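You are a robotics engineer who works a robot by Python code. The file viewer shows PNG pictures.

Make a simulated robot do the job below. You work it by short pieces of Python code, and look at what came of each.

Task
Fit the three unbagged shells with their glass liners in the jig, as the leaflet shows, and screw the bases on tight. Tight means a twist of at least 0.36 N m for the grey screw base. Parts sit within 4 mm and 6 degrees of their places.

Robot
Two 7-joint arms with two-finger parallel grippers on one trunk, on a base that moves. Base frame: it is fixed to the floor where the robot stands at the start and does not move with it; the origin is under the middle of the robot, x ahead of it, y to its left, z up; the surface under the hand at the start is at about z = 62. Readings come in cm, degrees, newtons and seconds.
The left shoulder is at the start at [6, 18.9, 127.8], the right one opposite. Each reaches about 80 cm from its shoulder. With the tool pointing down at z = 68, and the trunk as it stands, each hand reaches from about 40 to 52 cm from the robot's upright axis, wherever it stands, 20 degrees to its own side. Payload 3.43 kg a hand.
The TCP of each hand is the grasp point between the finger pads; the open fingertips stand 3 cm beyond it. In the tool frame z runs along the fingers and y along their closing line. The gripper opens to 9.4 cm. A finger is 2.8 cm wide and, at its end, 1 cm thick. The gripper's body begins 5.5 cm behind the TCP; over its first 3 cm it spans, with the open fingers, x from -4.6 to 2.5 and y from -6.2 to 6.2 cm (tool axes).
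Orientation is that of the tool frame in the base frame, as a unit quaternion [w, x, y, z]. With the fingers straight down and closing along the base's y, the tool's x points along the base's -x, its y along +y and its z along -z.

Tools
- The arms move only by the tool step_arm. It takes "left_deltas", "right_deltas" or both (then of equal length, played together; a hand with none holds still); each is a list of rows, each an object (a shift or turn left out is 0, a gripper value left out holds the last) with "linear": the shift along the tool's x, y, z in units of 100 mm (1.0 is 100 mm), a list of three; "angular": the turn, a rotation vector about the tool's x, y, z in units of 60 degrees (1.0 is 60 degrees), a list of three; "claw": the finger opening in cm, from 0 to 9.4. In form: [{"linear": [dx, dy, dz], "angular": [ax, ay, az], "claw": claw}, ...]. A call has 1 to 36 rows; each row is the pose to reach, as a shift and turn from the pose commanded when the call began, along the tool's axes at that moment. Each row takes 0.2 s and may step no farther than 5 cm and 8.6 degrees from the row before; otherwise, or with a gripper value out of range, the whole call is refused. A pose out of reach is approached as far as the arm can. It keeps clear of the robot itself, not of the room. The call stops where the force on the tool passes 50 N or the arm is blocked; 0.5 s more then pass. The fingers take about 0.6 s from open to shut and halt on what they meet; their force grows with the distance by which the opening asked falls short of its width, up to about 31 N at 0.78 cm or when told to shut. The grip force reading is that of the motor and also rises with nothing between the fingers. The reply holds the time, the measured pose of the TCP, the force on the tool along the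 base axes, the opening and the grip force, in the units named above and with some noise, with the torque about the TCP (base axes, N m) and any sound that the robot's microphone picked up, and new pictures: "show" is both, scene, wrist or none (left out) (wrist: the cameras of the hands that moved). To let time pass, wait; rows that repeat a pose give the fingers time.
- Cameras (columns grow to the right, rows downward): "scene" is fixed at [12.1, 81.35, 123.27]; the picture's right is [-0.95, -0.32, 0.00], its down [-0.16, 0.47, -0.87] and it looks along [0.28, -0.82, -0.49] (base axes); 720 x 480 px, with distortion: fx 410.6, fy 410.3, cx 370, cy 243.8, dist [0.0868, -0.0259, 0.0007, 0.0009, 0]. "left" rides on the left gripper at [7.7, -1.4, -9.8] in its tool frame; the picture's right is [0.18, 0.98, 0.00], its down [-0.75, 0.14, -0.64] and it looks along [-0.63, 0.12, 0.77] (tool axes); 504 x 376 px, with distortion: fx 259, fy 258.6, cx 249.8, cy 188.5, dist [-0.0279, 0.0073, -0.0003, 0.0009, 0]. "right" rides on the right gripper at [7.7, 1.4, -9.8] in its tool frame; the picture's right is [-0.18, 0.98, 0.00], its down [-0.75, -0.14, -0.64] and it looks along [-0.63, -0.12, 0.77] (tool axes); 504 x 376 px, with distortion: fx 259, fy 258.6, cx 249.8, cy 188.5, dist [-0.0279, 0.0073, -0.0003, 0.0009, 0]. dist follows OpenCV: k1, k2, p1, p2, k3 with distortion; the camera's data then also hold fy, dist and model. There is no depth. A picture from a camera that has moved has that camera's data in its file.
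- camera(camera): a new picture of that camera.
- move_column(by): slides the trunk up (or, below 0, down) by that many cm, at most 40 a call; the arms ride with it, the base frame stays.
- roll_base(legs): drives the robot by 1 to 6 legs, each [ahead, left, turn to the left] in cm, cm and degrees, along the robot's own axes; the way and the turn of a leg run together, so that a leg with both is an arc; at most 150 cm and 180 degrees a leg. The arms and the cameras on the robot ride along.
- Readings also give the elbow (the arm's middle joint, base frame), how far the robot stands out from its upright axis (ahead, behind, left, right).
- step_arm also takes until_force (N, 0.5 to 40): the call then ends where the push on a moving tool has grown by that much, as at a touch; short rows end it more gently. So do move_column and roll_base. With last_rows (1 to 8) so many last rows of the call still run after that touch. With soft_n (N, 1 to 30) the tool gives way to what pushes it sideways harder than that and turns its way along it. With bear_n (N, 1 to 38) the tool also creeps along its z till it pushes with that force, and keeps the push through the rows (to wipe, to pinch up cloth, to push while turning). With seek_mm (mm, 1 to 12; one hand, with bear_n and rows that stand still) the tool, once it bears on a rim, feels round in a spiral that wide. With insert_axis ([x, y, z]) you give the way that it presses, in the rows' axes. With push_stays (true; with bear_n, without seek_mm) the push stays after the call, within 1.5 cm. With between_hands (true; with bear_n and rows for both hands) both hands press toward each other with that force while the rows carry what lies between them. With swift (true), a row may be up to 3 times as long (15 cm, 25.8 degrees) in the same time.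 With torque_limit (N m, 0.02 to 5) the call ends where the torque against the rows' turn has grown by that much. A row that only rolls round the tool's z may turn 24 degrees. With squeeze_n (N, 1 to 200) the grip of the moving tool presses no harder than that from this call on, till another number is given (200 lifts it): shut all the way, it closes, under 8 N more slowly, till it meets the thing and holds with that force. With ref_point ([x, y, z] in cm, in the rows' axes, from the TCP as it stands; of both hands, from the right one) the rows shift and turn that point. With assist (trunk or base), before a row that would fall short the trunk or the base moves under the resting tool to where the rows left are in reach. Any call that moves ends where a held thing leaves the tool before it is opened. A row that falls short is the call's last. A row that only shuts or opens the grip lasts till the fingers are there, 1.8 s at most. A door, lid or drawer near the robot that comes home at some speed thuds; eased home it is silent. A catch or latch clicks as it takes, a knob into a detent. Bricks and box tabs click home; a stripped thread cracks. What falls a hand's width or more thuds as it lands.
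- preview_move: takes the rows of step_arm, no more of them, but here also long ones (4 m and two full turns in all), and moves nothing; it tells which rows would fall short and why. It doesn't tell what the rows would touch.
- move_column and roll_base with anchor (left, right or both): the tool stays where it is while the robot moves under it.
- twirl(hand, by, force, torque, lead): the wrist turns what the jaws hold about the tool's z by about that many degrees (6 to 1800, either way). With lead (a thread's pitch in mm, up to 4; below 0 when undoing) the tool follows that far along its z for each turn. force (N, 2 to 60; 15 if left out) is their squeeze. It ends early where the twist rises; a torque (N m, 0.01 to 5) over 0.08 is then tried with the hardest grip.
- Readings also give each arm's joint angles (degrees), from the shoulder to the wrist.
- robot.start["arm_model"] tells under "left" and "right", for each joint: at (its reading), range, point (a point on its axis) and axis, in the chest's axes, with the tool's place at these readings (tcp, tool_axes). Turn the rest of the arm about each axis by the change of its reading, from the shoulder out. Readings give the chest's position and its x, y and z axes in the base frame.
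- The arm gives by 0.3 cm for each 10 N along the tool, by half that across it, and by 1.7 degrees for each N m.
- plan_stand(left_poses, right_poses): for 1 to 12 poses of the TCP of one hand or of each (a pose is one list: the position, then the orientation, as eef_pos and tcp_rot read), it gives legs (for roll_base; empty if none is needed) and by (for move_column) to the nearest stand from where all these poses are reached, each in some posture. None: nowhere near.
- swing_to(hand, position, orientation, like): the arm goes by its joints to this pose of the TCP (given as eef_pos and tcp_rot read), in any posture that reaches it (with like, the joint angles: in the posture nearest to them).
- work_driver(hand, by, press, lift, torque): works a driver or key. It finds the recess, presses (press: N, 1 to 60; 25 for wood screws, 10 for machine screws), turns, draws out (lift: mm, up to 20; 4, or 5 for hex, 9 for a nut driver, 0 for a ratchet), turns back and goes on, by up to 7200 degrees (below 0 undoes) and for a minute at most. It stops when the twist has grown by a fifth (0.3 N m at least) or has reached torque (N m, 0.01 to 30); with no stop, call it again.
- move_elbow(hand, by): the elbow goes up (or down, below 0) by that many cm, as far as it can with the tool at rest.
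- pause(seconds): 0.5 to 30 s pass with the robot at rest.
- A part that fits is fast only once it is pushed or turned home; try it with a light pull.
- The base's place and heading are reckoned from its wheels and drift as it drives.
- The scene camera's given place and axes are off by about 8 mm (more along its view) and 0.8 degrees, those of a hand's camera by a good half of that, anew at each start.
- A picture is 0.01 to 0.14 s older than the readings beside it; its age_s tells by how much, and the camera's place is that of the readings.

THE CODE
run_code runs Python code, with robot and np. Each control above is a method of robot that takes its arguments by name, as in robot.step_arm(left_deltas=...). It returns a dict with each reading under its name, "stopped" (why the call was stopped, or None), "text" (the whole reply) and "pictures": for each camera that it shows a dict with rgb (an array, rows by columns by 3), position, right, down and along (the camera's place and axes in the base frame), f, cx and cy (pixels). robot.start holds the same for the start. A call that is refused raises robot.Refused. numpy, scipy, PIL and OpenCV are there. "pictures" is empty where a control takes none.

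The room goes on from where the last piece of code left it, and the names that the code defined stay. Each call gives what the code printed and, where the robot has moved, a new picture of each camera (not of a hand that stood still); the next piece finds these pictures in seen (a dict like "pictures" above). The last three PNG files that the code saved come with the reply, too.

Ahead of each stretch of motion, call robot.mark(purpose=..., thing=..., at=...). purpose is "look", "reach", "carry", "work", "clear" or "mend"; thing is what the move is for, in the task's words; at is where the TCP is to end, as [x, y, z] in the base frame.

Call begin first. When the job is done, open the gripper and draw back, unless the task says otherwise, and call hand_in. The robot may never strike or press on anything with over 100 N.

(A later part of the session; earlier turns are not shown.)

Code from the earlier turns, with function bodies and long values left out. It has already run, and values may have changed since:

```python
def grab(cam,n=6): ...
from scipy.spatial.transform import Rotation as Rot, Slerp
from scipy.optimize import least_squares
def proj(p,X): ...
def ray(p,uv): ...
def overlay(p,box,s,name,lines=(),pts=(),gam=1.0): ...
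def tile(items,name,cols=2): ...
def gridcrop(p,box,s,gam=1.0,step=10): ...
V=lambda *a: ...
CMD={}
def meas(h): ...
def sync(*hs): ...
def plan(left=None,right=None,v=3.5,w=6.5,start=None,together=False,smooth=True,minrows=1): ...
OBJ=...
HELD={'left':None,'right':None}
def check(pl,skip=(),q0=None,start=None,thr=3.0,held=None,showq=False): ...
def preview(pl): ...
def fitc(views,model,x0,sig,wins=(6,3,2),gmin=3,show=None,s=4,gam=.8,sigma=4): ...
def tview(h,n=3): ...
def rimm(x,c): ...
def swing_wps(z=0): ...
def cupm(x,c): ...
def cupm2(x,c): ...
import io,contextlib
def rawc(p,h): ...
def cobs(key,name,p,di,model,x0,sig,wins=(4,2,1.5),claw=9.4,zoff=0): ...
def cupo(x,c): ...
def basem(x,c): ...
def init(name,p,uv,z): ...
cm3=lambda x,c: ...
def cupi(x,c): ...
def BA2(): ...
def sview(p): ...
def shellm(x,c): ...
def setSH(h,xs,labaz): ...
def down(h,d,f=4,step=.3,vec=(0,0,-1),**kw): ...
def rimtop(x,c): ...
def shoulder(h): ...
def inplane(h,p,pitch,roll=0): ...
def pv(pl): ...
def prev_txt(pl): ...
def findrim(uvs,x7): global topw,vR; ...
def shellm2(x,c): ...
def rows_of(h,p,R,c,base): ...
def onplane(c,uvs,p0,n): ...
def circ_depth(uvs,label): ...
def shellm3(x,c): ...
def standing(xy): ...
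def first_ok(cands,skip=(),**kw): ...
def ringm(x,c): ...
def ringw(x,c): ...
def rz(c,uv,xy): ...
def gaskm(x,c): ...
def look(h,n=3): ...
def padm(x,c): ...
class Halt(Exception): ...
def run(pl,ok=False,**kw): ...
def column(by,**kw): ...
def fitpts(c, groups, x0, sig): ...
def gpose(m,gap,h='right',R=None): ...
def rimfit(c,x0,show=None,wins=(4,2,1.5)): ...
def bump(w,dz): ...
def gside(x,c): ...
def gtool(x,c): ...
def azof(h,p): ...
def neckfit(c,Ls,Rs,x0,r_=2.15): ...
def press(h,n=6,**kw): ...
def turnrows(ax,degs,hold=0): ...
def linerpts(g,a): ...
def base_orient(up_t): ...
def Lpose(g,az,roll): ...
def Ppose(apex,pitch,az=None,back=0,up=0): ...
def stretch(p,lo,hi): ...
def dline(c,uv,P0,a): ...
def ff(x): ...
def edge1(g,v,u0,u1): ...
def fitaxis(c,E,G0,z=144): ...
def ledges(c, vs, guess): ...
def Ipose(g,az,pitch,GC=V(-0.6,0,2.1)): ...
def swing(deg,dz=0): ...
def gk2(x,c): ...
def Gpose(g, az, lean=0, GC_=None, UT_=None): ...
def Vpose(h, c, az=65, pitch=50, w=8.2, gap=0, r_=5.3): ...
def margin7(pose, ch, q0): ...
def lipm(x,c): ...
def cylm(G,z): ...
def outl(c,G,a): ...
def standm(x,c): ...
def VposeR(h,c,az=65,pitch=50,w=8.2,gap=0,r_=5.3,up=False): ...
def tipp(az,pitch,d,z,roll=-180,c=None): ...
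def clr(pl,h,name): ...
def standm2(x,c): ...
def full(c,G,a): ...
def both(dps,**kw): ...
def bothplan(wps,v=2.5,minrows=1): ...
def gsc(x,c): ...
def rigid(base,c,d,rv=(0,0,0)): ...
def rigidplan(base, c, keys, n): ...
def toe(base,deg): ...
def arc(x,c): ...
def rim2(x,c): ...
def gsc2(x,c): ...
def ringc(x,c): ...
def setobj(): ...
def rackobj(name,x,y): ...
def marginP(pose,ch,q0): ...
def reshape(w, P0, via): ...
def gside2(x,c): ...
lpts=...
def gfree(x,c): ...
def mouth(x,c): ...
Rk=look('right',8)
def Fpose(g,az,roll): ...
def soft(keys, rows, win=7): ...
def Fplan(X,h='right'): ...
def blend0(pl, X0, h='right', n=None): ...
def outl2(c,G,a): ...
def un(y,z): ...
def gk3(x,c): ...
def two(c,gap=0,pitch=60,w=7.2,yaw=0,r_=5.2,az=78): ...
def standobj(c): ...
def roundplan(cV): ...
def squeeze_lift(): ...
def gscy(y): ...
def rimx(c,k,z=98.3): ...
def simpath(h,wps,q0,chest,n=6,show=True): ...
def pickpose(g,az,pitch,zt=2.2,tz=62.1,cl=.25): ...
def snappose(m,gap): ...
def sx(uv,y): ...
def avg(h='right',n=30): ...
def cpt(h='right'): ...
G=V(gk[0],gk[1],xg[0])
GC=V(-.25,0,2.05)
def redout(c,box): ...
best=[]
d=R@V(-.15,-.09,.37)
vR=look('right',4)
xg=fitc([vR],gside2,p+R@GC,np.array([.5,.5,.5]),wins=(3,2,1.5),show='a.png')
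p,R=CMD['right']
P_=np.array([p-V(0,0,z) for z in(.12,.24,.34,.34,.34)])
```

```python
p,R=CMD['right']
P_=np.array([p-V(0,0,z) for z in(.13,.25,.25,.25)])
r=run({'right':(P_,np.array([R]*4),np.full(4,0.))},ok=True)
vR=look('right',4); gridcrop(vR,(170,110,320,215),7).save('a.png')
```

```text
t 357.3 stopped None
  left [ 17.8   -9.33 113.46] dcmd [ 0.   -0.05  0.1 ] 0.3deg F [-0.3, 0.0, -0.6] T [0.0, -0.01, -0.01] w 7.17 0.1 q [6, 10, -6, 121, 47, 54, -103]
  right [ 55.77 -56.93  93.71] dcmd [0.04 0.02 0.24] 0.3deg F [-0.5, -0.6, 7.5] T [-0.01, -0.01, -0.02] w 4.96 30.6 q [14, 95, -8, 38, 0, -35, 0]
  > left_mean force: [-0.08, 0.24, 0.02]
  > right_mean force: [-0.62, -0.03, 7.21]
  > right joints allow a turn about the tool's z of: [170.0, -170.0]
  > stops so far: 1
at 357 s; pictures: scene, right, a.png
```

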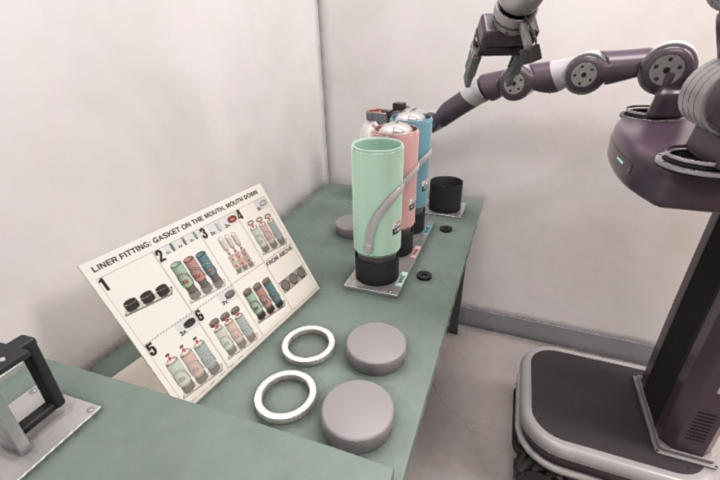

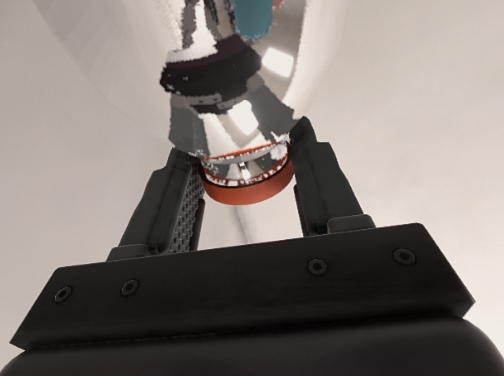

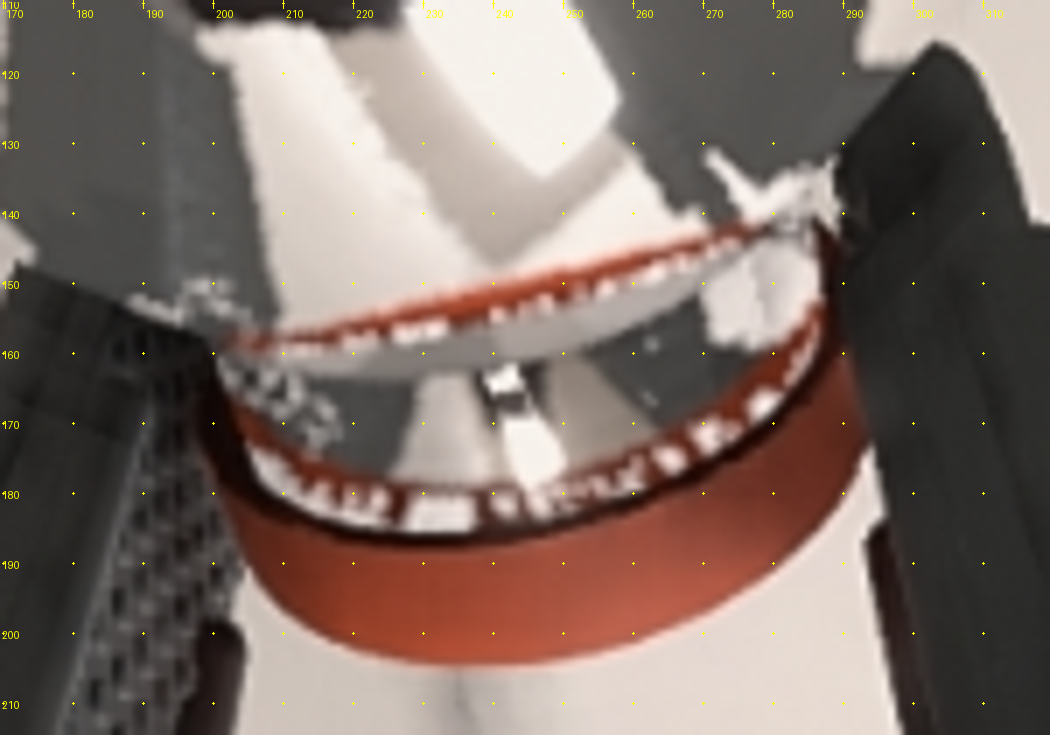

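```python
p,R=CMD['right']
zs_=(.2,.4,.52,.62,.72,.82,.92,1.02,1.1,1.1,1.1)
P_=np.array([p+V(0,0,z) for z in zs_])
r=run({'right':(P_,np.array([R]*len(zs_)),np.full(len(zs_),0.))},ok=True)
vR=look('right',4); gridcrop(vR,(170,110,320,215),7).save('a.png'); print(meas('right')[1])
```

```text
t 360.2 stopped None
  left [ 17.84  -9.36 113.46] dcmd [ 0.04 -0.08  0.1 ] 0.3deg F [-1.0, -0.8, -0.6] T [-0.03, -0.04, 0.04] w 7.17 0.1 q [6, 9, -6, 121, 47, 54, -103]
  right [ 55.76 -56.93  94.33] dcmd [-0.01  0.   -0.48] 0.3deg F [-0.2, 0.5, 1.9] T [0.02, -0.08, 0.0] w 4.96 30.6 q [14, 92, -7, 41, 0, -36, 0]
  > left_mean force: [0.17, 0.12, 0.07]
  > right_mean force: [0.45, 0.01, 0.66]
  > right joints allow a turn about the tool's z of: [170.0, -170.0]
  > stops so far: 1
[[-0.01  0.24  0.97]
 [ 0.01  0.97 -0.24]
 [-1.    0.01 -0.01]]
at 360 s; pictures: scene, right, a.png
```

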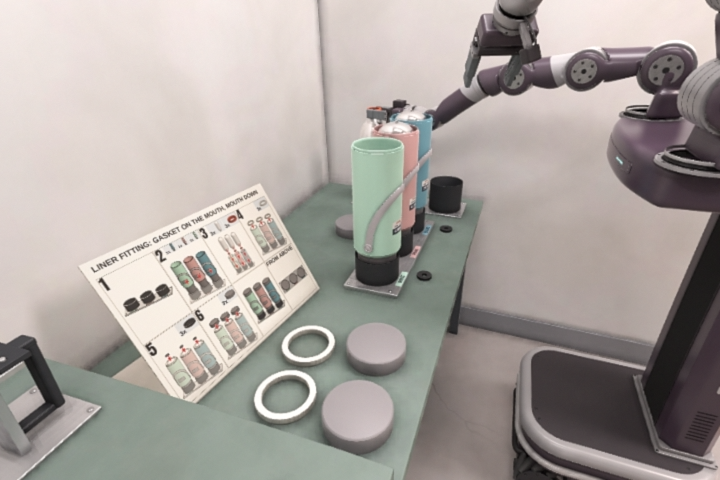

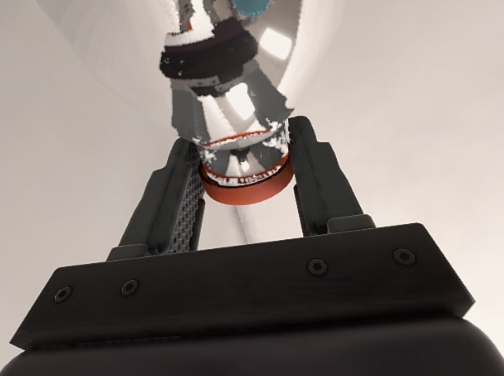

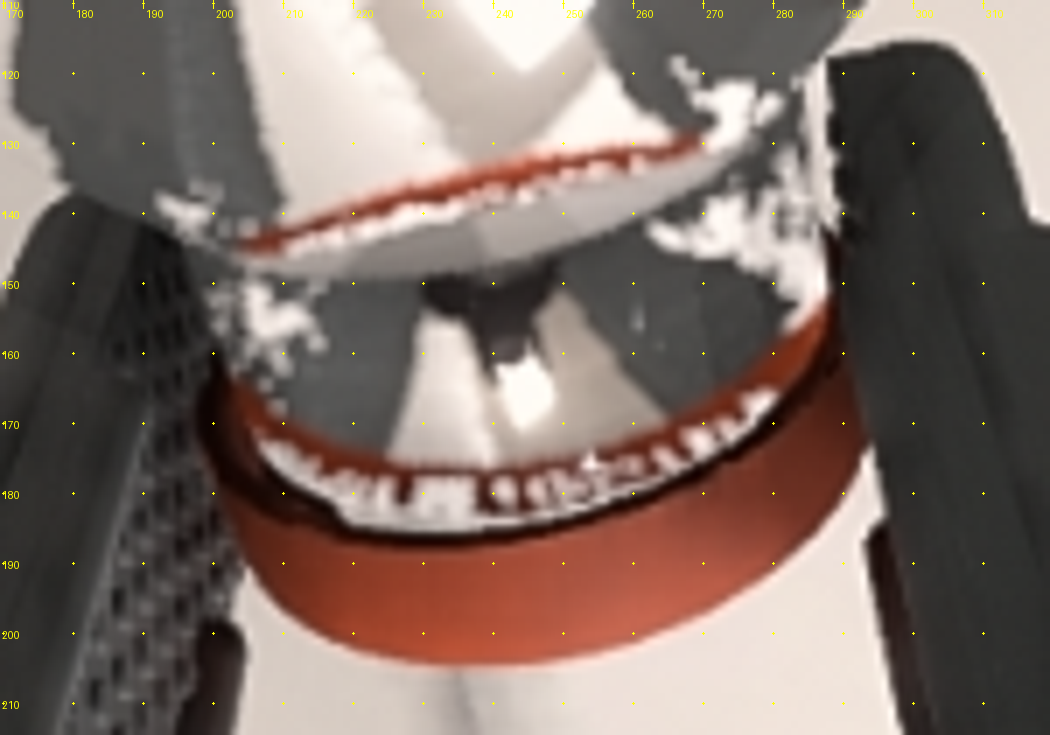

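```python
p,R=CMD['right']
zs_=(.2,.4,.6,.8,.95,1.05,1.05,1.05)
P_=np.array([p-V(0,0,z) for z in zs_])
r=run({'right':(P_,np.array([R]*len(zs_)),np.full(len(zs_),0.))},ok=True)
vR=look('right',4); gridcrop(vR,(170,110,320,215),7).save('a.png'); gridcrop(Rk,(170,110,320,215),7).save('b.png')
```

```text
t 361.8 stopped None
  left [ 17.81  -9.31 113.45] dcmd [ 0.01 -0.03  0.09] 0.3deg F [1.5, 0.6, 0.1] T [-0.02, 0.03, -0.01] w 7.17 0.1 q [6, 10, -6, 121, 47, 54, -103]
  right [ 55.77 -56.94  93.68] dcmd [ 0.01 -0.01  0.4 ] 0.2deg F [-0.7, 1.8, 7.4] T [0.12, 0.06, -0.02] w 4.96 31.0 q [14, 95, -8, 38, 0, -35, 0]
  > left_mean force: [-0.3, 0.14, -0.02]
  > right_mean force: [-0.05, 0.86, 6.49]
  > right joints allow a turn about the tool's z of: [170.0, -170.0]
  > heard: snap
  > stops so far: 1
at 362 s; pictures: scene, right, a.png, b.png
```

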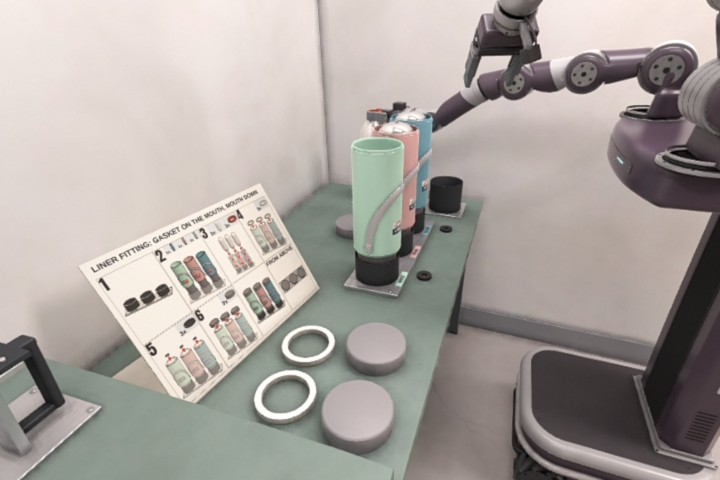

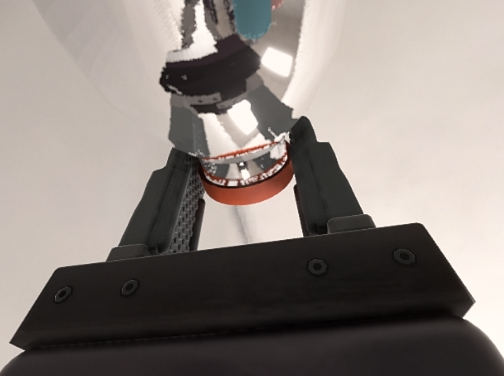

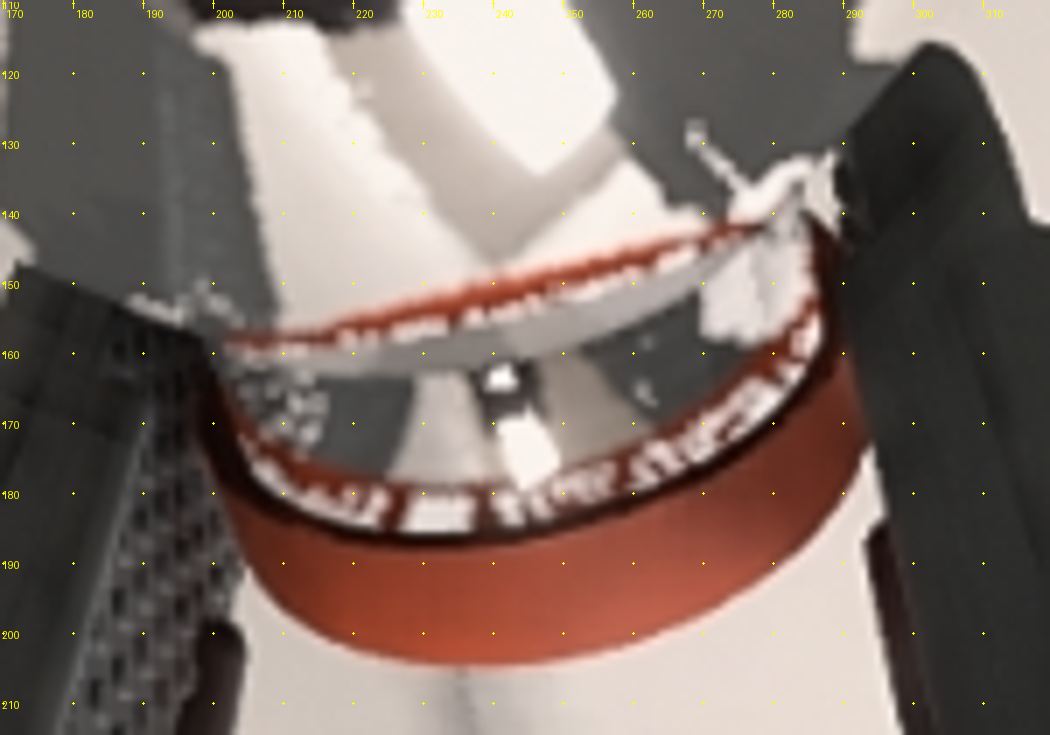

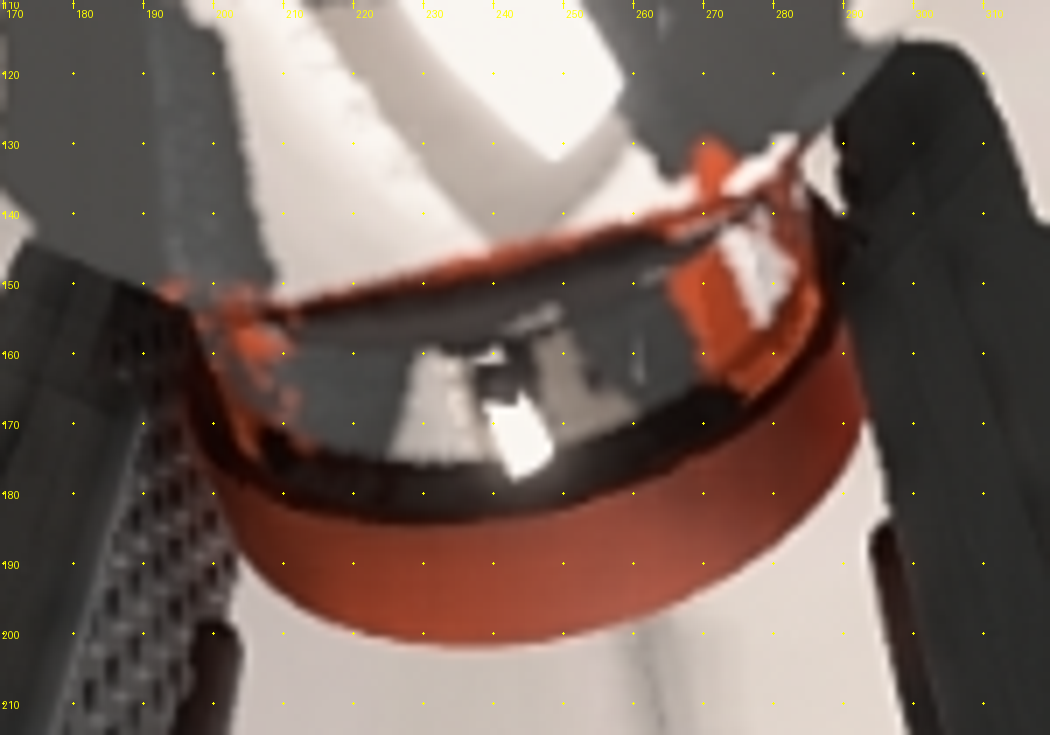

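```python
p,R=meas('right'); GC=V(-.28,0,1.92); UT=R.T@V(0,0,-1); G0=p+R@GC; print(G0,UT)
HELD['right']=lpts(GC,UT)
KL=[(G0[0],G0[1],G0[2]+.7,-14,0),(G0[0],G0[1],105.6,-14,0),(G0[0]-1,G0[1]+.2,105.8,-14,0),(40,-53.5,105.8,-14,0),(28.5,-48,105.6,-13,0),(24.3,-38,102,-12,0)]
KF=[KL[-1],(23.6,-33,97.5,-12,-55),(22.8,-30.5,91,-12,-120),(22.2,-28.5,85.5,-12,-180)]
X=soft(KL+KF[1:],[3,1,3,3,3,3,4,5],1) if False else None
KK=np.array(KL+KF[1:],float); X=np.vstack([np.linspace(KK[i],KK[i+1],n+1)[1:] for i,n in enumerate([3,1,3,3,3,4,5,6])])
pl=Fplan(X); check(pl,skip=('liner2',),showq=3); 
with contextlib.redirect_stdout(io.StringIO()): r=preview(pl)
print(r['text'])
```

```text
[ 57.63 -57.41  93.95] [ 1.   -0.01  0.01]
right 0 [ 56. -57.  98.] [ 14.  87.  -6.  46.  -0. -36.   1.] 0.0 0.0
right 3 [ 55. -57. 106.] [ 14.  72.  -5.  59.  -0. -36.   1.] 0.0 0.0
right 6 [ 38. -53. 106.] [ 15.  42.  11. 107.  -1. -69.   1.] 0.0 0.0
right 9 [ 27. -48. 105.] [ 10.  29.  22. 130.   3. -90.   1.] 0.0 0.0
right 12 [ 22. -38. 102.] [ -14.   31.   31.  130.   26. -101.    6.] 0.0 0.0
right 15 [ 22. -34.  98.] [ -23.   39.   31.  125.   36. -102.  -31.] 0.0 0.0
right 18 [ 21. -32.  95.] [ -29.   48.   30.  121.   43. -104.  -68.] 0.0 0.0
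right 21 [ 21. -30.  91.] [ -33.   57.   29.  115.   47. -105. -104.] 0.0 0.0
right 24 [ 21. -29.  88.] [ -35.   63.   27.  112.   50. -105. -133.] 0.0 0.0
right 27 [ 20. -28.  86.] [ -38.   70.   24.  108.   52. -104. -163.] 0.0 0.0
rows 28 ikerr {'right': [0.0, 0.0]} near {('right', 'held', 'rack1'): (1.8, 5), ('right', 'held', 'rack0'): (1.9, 8), ('right', 'held', 'blueJ'): (2.3, 11)}
every row is in reach
at 362 s; pictures: scene
```

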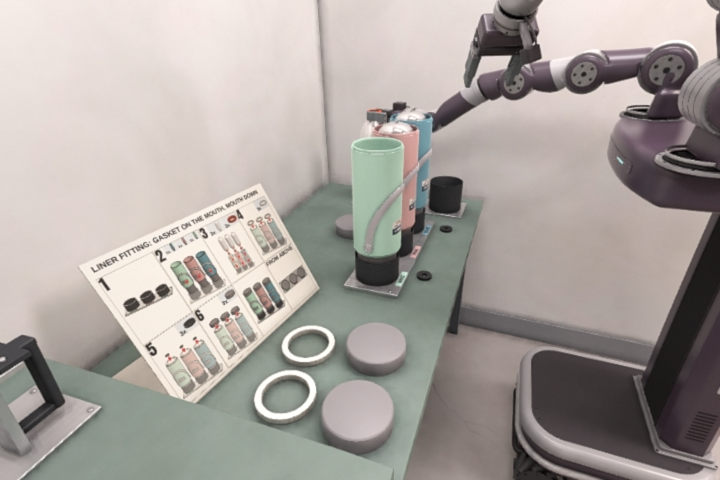

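```python
robot.mark(purpose='carry',thing='third glass liner, turned mouth down',at=[21.3,-28.2,63.0])
p,R=CMD['right']
zs_=(.15,.3,.42,.5,.57,.64,.71,.78,.86,.95,1.04,1.1,1.12,1.12,1.12)
P_=np.array([p+V(0,0,z) for z in zs_])
r=run({'right':(P_,np.array([R]*len(zs_)),np.full(len(zs_),0.))},ok=True)
```

```text
t 365.5 stopped None
  left [ 17.86  -9.42 113.27] dcmd [ 0.06 -0.14 -0.09] 0.2deg F [-0.4, 0.0, 0.3] T [-0.04, 0.0, -0.01] w 7.17 0.0 q [6, 9, -6, 121, 47, 54, -103]
  right [ 55.65 -56.93  94.55] dcmd [-0.12  0.01 -0.25] 0.5deg F [-0.5, -0.3, -4.2] T [0.04, 0.08, -0.01] w 4.96 30.9 q [14, 91, -6, 42, 0, -36, 0]
  > left_mean force: [-0.08, -0.1, 0.04]
  > right_mean force: [-0.01, 0.11, -4.13]
  > right joints allow a turn about the tool's z of: [170.0, -170.0]
  > stops so far: 1
at 366 s; pictures: scene, right
```

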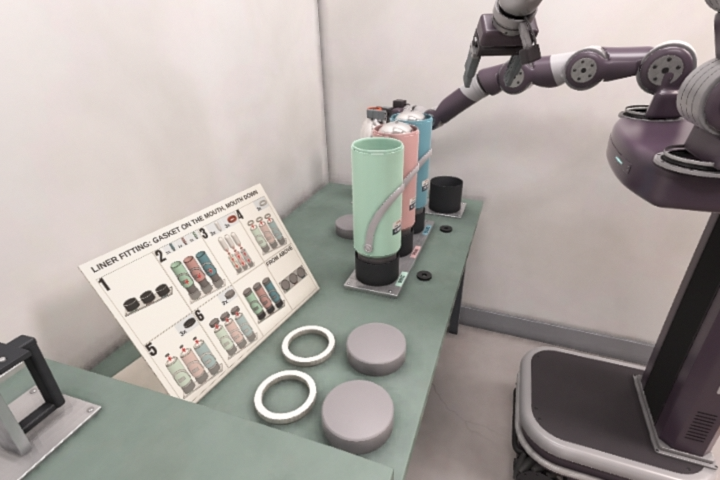

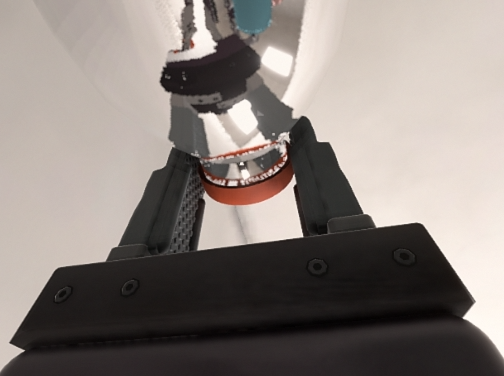

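```python
p,R=CMD['right']; G0=p+R@GC; UT=R.T@V(0,0,-1)
KL=[(G0[0],G0[1],G0[2],-14,0),(G0[0],G0[1],105.9,-14,0),(G0[0]-.6,G0[1]+.1,106.0,-14,0),(40,-53.8,106.0,-14,0),(28,-48.5,105.8,-13,0),(24.0,-38,102,-12,0)]
X=soft(KL,[10,1,8,6,5],7); print(len(X)); print(X[8:17,:3].round(1).tolist()); print('2nd',np.abs(np.diff(X[:,:3],2,axis=0)).max(0))
pl=blend0(Fplan(X),np.array(KL[0]),n=14); check(pl,skip=('liner2',)); t=prev_txt(pl); print(t); assert 'every row' in t
r=run(pl,ok=True)
```

```text
36
[[57.5, -57.4, 101.5], [57.5, -57.4, 102.6], [57.5, -57.4, 103.6], [57.3, -57.4, 104.6], [56.9, -57.3, 105.3], [55.9, -57.1, 105.7], [54.5, -56.8, 105.9], [52.6, -56.4, 106.0], [50.6, -56.0, 106.0]]
2nd [0.51 0.52 0.28]
rows 36 ikerr {'right': [0.0, 0.0]} near {('right', 'held', 'rack1'): (2.0, 21), ('right', 'held', 'table'): (1.4, 0), ('right', 'held', 'rack0'): (1.9, 24), ('right', 'held', 'blueJ'): (2.8, 30)}
every row is in reach
t 373.6 stopped None
  left [ 17.78  -9.37 113.32] dcmd [-0.02 -0.09 -0.04] 0.2deg F [0.0, -0.6, 0.2] T [0.0, 0.04, -0.01] w 7.17 0.0 q [6, 10, -5, 121, 48, 53, -103]
  right [ 22.07 -37.63 101.42] dcmd [-0.05 -0.03 -0.33] 0.4deg F [0.4, -0.3, -4.7] T [0.08, 0.06, -0.01] w 4.96 31.1 q [-14, 34, 30, 132, 27, -103, 7]
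  > right joints allow a turn about the tool's z of: [170.0, -180.0]
  > stops so far: 1
at 374 s; pictures: scene, right
```

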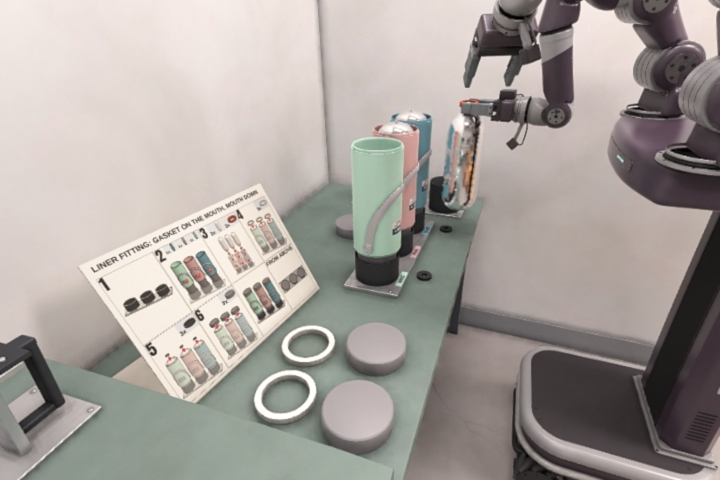

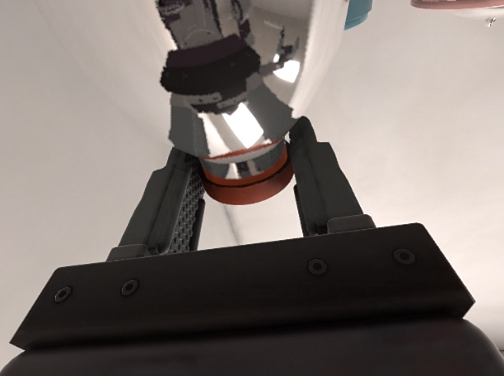

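```python
p,R=CMD['right']; G0=p+R@GC
Tpre=tview('right',4)
KF=[(G0[0],G0[1],G0[2],-12,0),(23.6,-33,97.5,-12,-55),(23.0,-30.5,91,-12,-120),(22.6,-28.5,85.3,-12,-180)]
X=soft(KF,[9,10,10],7); print(len(X),'2nd',np.abs(np.diff(X[:,[0,1,2,4]],2,axis=0)).max(0))
pl=blend0(Fplan(X),np.array(KF[0]))
PARK=VposeR('left',V(21.8,-28.5,112.3),az=68,pitch=52,gap=8,w=7.2,r_=5.1)
n=len(X); s=np.clip((np.arange(1,n+1)-(n-14))/14,0,1); s=s*s*(3-2*s); pL,RL=CMD['left']; sl=Slerp([0,1],Rot.from_matrix([RL,PARK[1]]))
pl['left']=(pL+(PARK[0]-pL)*s[:,None],sl(s).as_matrix(),np.full(n,7.2))
check(pl,skip=('liner2',)); t=prev_txt(pl); print(t); assert 'every row' in t
OBJ.pop('liner2',None)
```

```text
35 2nd [0.01 0.14 0.14 1.53]
rows 35 ikerr {'left': [0.0, 0.0], 'right': [0.0, 0.0]} near {}
every row is in reach
at 374 s; pictures: scene
```

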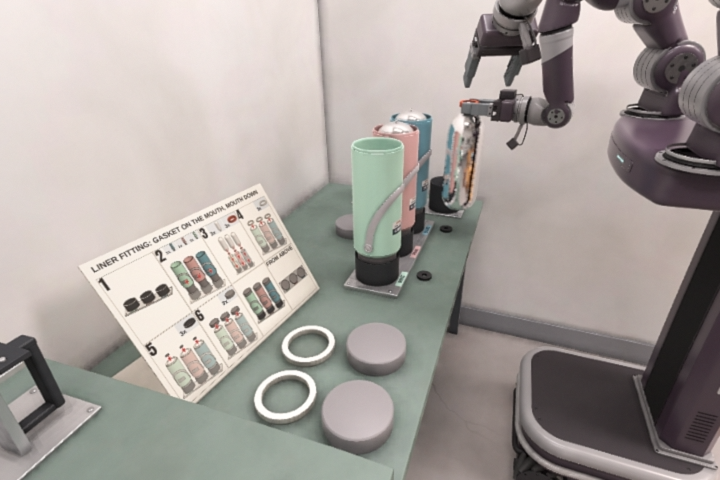

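```python
r=run(pl,ok=True)
Tq3=tview('right',4); vL=look('left',4)
```

```text
t 380.9 stopped None
  left [ 19.53 -14.59 113.76] dcmd [ 0.16 -0.11 -0.02] 0.3deg F [0.2, -0.2, 0.0] T [-0.02, -0.04, 0.02] w 7.17 0.1 q [-3, 12, -6, 117, 47, 49, -94]
  right [ 20.95 -28.07  85.42] dcmd [ 0.23  0.03 -0.13] 0.4deg F [-0.6, 0.1, -4.7] T [-0.02, 0.07, -0.01] w 4.96 30.6 q [-38, 74, 16, 111, 52, -105, -163]
  > left joints allow a turn about the tool's z of: [80.0, -260.0]
  > right joints allow a turn about the tool's z of: [340.0, -10.0]
  > stops so far: 1
at 381 s; pictures: scene, right, left
```

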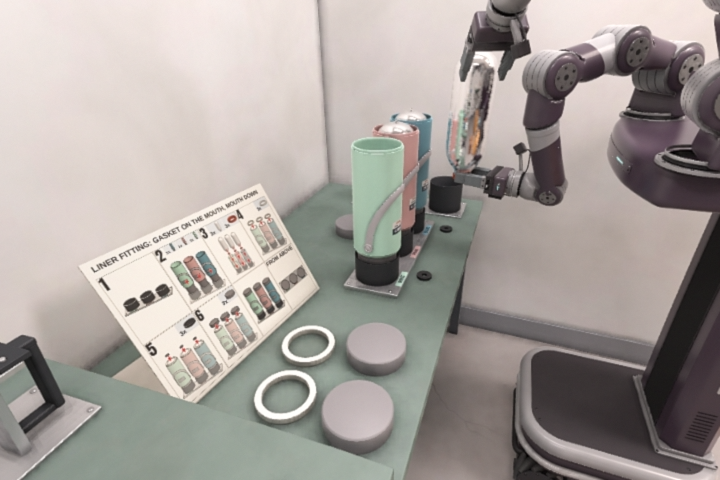

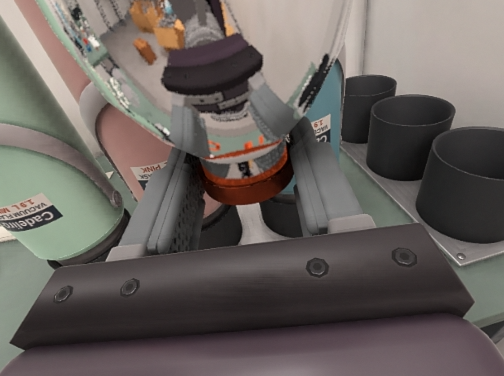

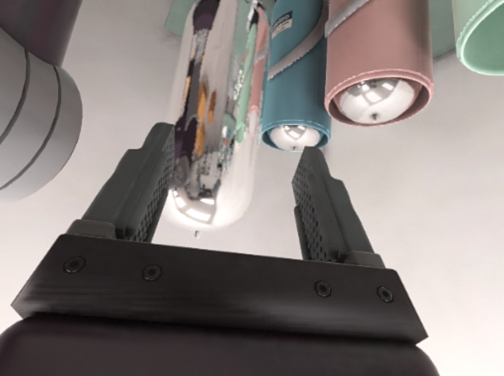

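```python
p,R=meas('right'); vR=look('right',4)
gridcrop(vL,(180,215,220,250),20).save('c.png')
G=p+R@GC
for yy,zz in((0,0),(.04,0)):
    a=R@un(yy,zz); print(proj(vL,G+a*31.4))
a=un(.03,0)
overlay(Tq3,(0,0,400,230),3,'a.png',outl2(Tq3,GC,a))
overlay(vL,(130,0,300,250),4,'b.png',full(vL,G,R@a))
```

```text
[[194.38 240.68]]
[[188.12 239.65]]
at 381 s; pictures: c.png, a.png, b.png
```

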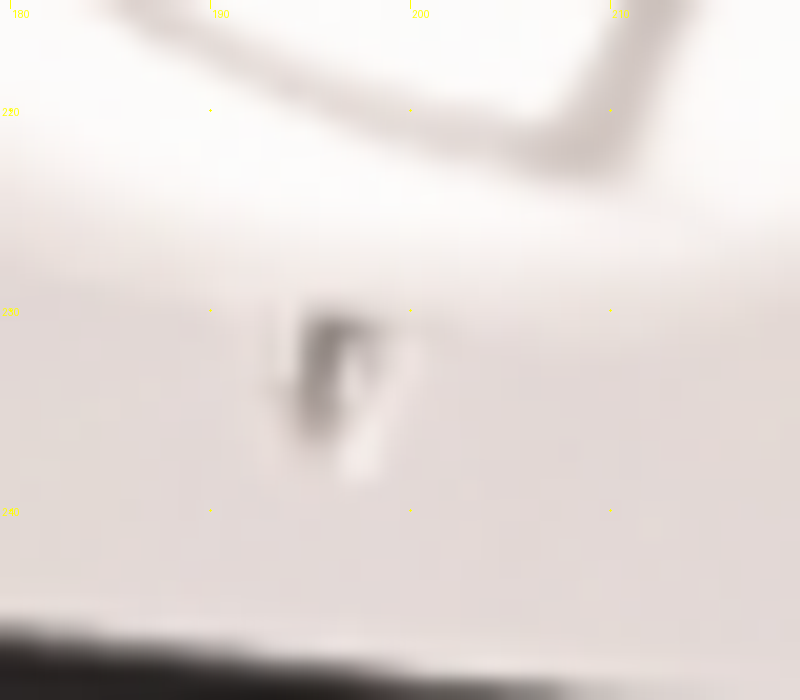

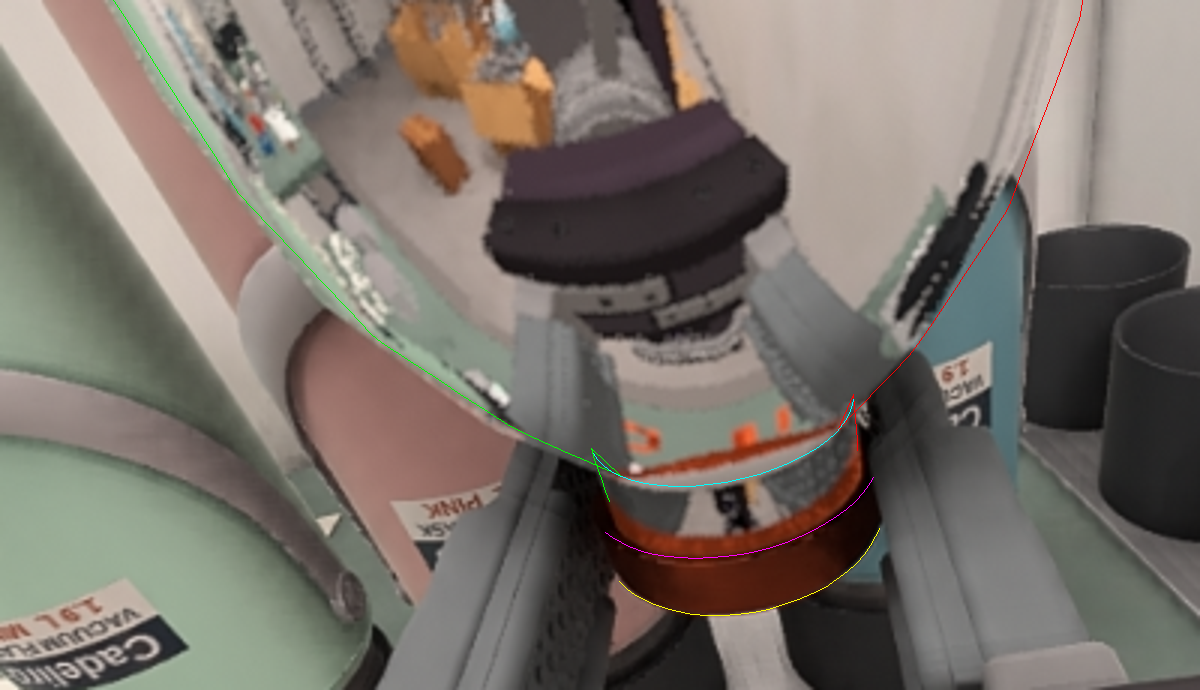

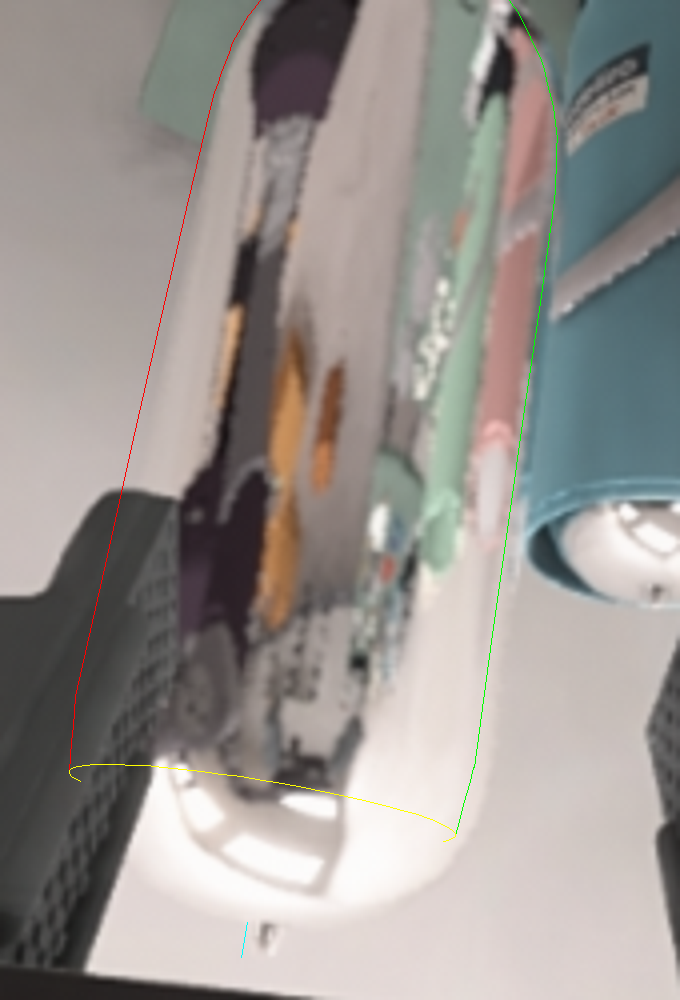

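```python
from scipy.optimize import brentq
for yy in(.0,.015,.03,.045,.06):
    zz=brentq(lambda z:proj(vL,G+R@un(yy,z)*31.4)[0,0]-196.5,-.2,.2); print(yy,round(zz,3),proj(vL,G+R@un(yy,zz)*31.4))
cT=dict(Tq3); cT.pop('mask',None)
def mdl(x,c):
    o=outl2(c,x[:3],un(x[3],.025)); return [o[0][10:],o[1][10:],o[2],o[3],o[4]]
x=fitc([cT],mdl,np.r_[GC,.03],np.array([.2,.1,.3,.05]),wins=(3,2,1.5))
print(x); overlay(Tq3,(0,0,400,230),3,'a.png',outl2(Tq3,x[:3],un(x[3],.025)))
a=overlay(Tq3,(20,0,110,90),8,None,outl2(Tq3,x[:3],un(x[3],.025))); b=overlay(Tq3,(290,0,380,90),8,None,outl2(Tq3,x[:3],un(x[3],.025))); tile([a,b],'b.png',2)
p_=grab('scene',6); cS=sview(p_); overlay(cS,(435,30,510,190),6,'c.png',outl(cS,G,R@un(.03,.025)))
```

```text
0.0 0.008 [[196.5  240.93]]
0.015 0.017 [[196.5  240.85]]
0.03 0.026 [[196.5  240.69]]
0.045 0.034 [[196.5  240.43]]
0.06 0.043 [[196.5 240.1]]
fit [-0.5  -0.03  2.12  0.03] n 91 med 0.34 px
[-0.5  -0.03  2.12  0.03]
at 381 s; pictures: a.png, b.png, c.png
```

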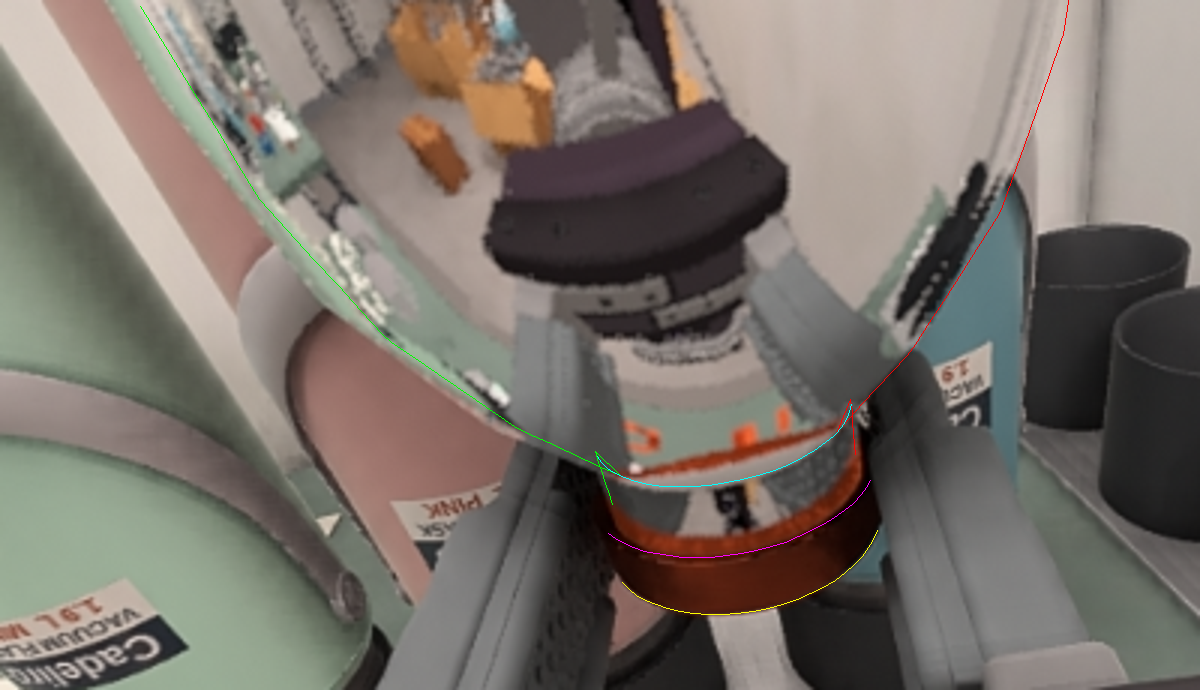

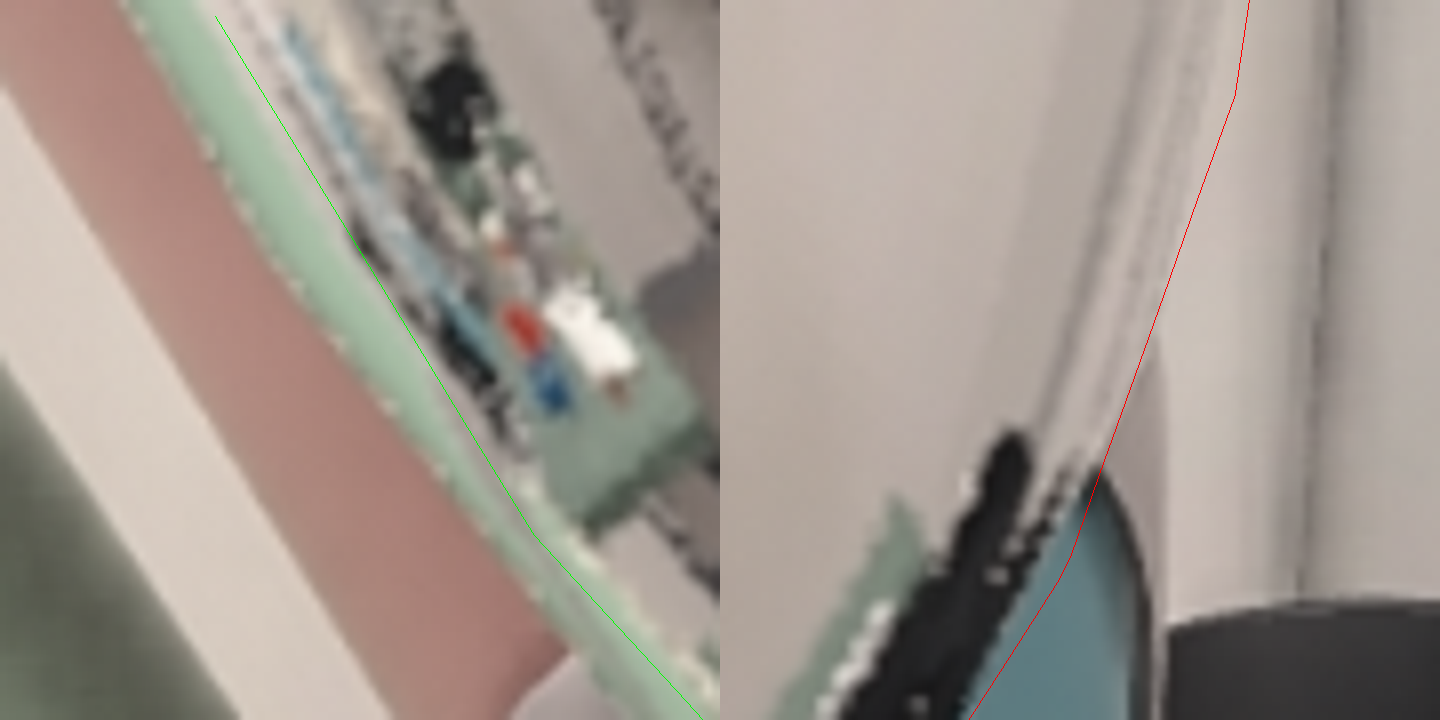

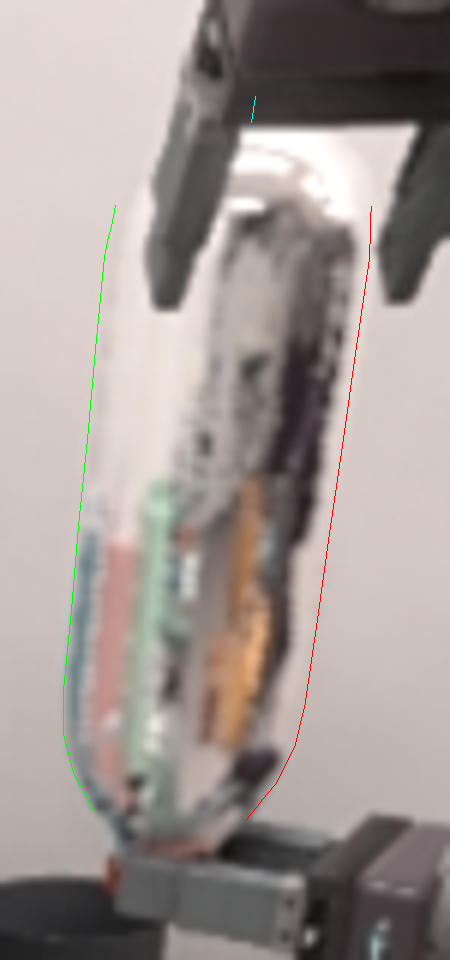

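```python
Lp=[(35-.5,0),(45.5-.5,18),(55-.5,35),(67.5-.5,50.5),(80-.5,67.5),(89-.5,78)]; Rp=[(333.9,60.7),(327,73.2),(319.5,87),(343.9,40.7),(337,56.4)]
def hd_(c,uv,g,a):
    d=ray(c,uv)[0]; o=c['position']; A_=np.c_[d,-a]; t,h=np.linalg.lstsq(A_,g-o,rcond=None)[0]; return h,np.linalg.norm(o+d*t-g-a*h)
for gy in(-.03,0,.03):
    def f(x):
        H_=np.array([hd_(Tq3,uv,GC+V(0,gy,0),un(x[0],.02)) for uv in Lp+Rp]); return H_[:,1]-np.polyval(x[1:],H_[:,0]-4)
    s=least_squares(f,[.02,0,.4,4.5]); print(gy,s.x.round(3),np.abs(s.fun).max().round(3))
```

```text
-0.03 [ 0.02 -0.07  0.58  4.05] 0.023
0 [ 0.01 -0.07  0.59  4.05] 0.023
0.03 [ 0.01 -0.07  0.59  4.04] 0.024
at 381 s; pictures: none, as the robot has not moved
```

```python
UT=un(.013,.016); GC=V(-.28,0,1.92); HELD['right']=lpts(GC,UT)
column(-15.9)
SP=V(23.5,-28.6,0)
t1=Gpose(SP+V(0,0,64.6),-12); t2=Gpose(SP+V(0,0,63.22),-12); print(t2[0])
pl=plan(right=[t1],v=1.3,w=2,minrows=5); check(pl,showq=3); t=prev_txt(pl); print(t); assert 'every row' in t
run(pl)
p,R=CMD['right']; print('lean',np.degrees(R@UT)[:2],'gasket',p+R@GC)
```

```text
t 383.5 stopped None
  left [ 19.54 -14.6   97.99] dcmd [0. 0. 0.] 0.0deg F [0.8, -0.8, 0.4] T [0.01, -0.01, 0.01] w 7.17 0.1 q [-3, 12, -6, 117, 47, 49, -94]
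  right [ 20.84 -27.92  69.64] dcmd [0. 0. 0.] 0.0deg F [0.2, 0.2, -5.0] T [0.06, 0.07, 0.01] w 4.96 30.9 q [-38, 75, 15, 112, 52, -105, -162]
  > stops so far: 1
[ 21.62 -28.2   63.47]
right 0 [ 21. -28.  69.] [ -37.   76.   15.  111.   52. -105. -162.] 0.0 0.0
right 3 [ 21. -28.  66.] [ -36.   82.   14.  105.   51. -105. -164.] 0.0 0.0
right 5 [ 22. -28.  65.] [ -36.   85.   14.  103.   50. -105. -165.] 0.0 0.0
rows 6 ikerr {'right': [0.0, 0.0]} near {('right', 'hand', 'table'): (0.8, 5), ('right', 'held', 'table'): (2.8, 5)}
every row is in reach
t 385.0 stopped None
  left [ 19.54 -14.6   97.94] dcmd [ 0.    0.   -0.05] 0.0deg F [0.6, 0.2, 0.4] T [0.02, -0.01, 0.0] w 7.17 0.2 q [-3, 12, -6, 117, 47, 49, -94]
  right [ 21.81 -28.14  64.46] dcmd [ 0.19  0.06 -0.39] 0.4deg F [0.3, 0.5, -4.5] T [0.03, 0.03, 0.02] w 4.96 30.6 q [-37, 84, 14, 102, 51, -104, -165]
  > right joints allow a turn about the tool's z of: [340.0, 0.0]
  > stops so far: 1
lean [-0.14  0.07] gasket [ 23.69 -28.56  64.22]
at 385 s; pictures: scene, right, left
```

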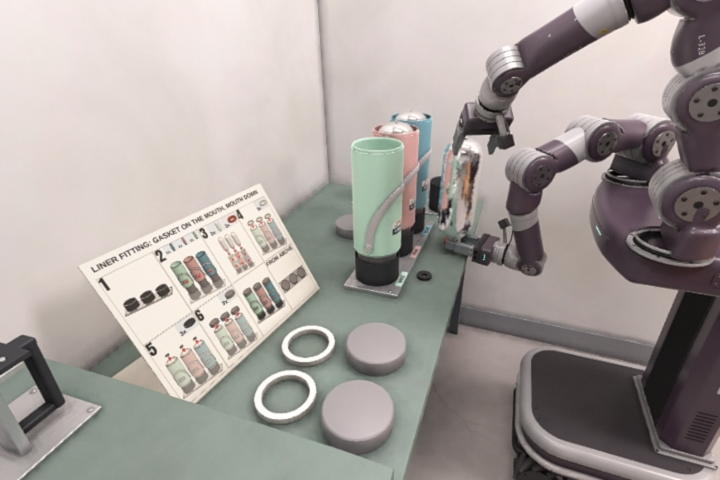

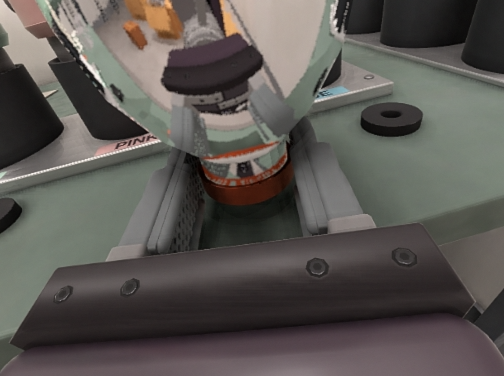

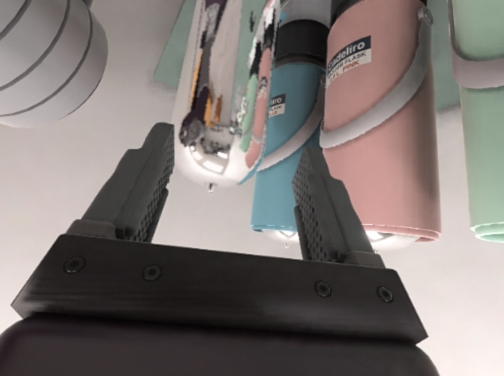

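```python
vL=look('left',4); p,R=meas('right'); G=p+R@GC
print('pip predicted',proj(vL,G+R@UT*31.4)); gridcrop(vL,(195,175,230,200),20).save('a.png')
down('right',1.0,3,.2)
```

```text
pip predicted [[212.27 191.82]]
t 386.3 stopped None
  left [ 19.36 -14.63  97.94] dcmd [-0.18 -0.03 -0.05] 0.0deg F [-0.2, 0.4, -1.1] T [0.0, -0.02, 0.0] w 7.17 0.0 q [-3, 12, -6, 117, 47, 49, -94]
  right [ 21.72 -28.17  63.65] dcmd [-0.09 -0.03  0.19] 0.0deg F [-0.3, -0.6, -5.0] T [0.01, 0.04, 0.02] w 4.96 31.5 q [-37, 86, 14, 100, 51, -104, -165]
  > right joints allow a turn about the tool's z of: [340.0, 0.0]
  > stops so far: 1
at 386 s; pictures: scene, right, a.png
```

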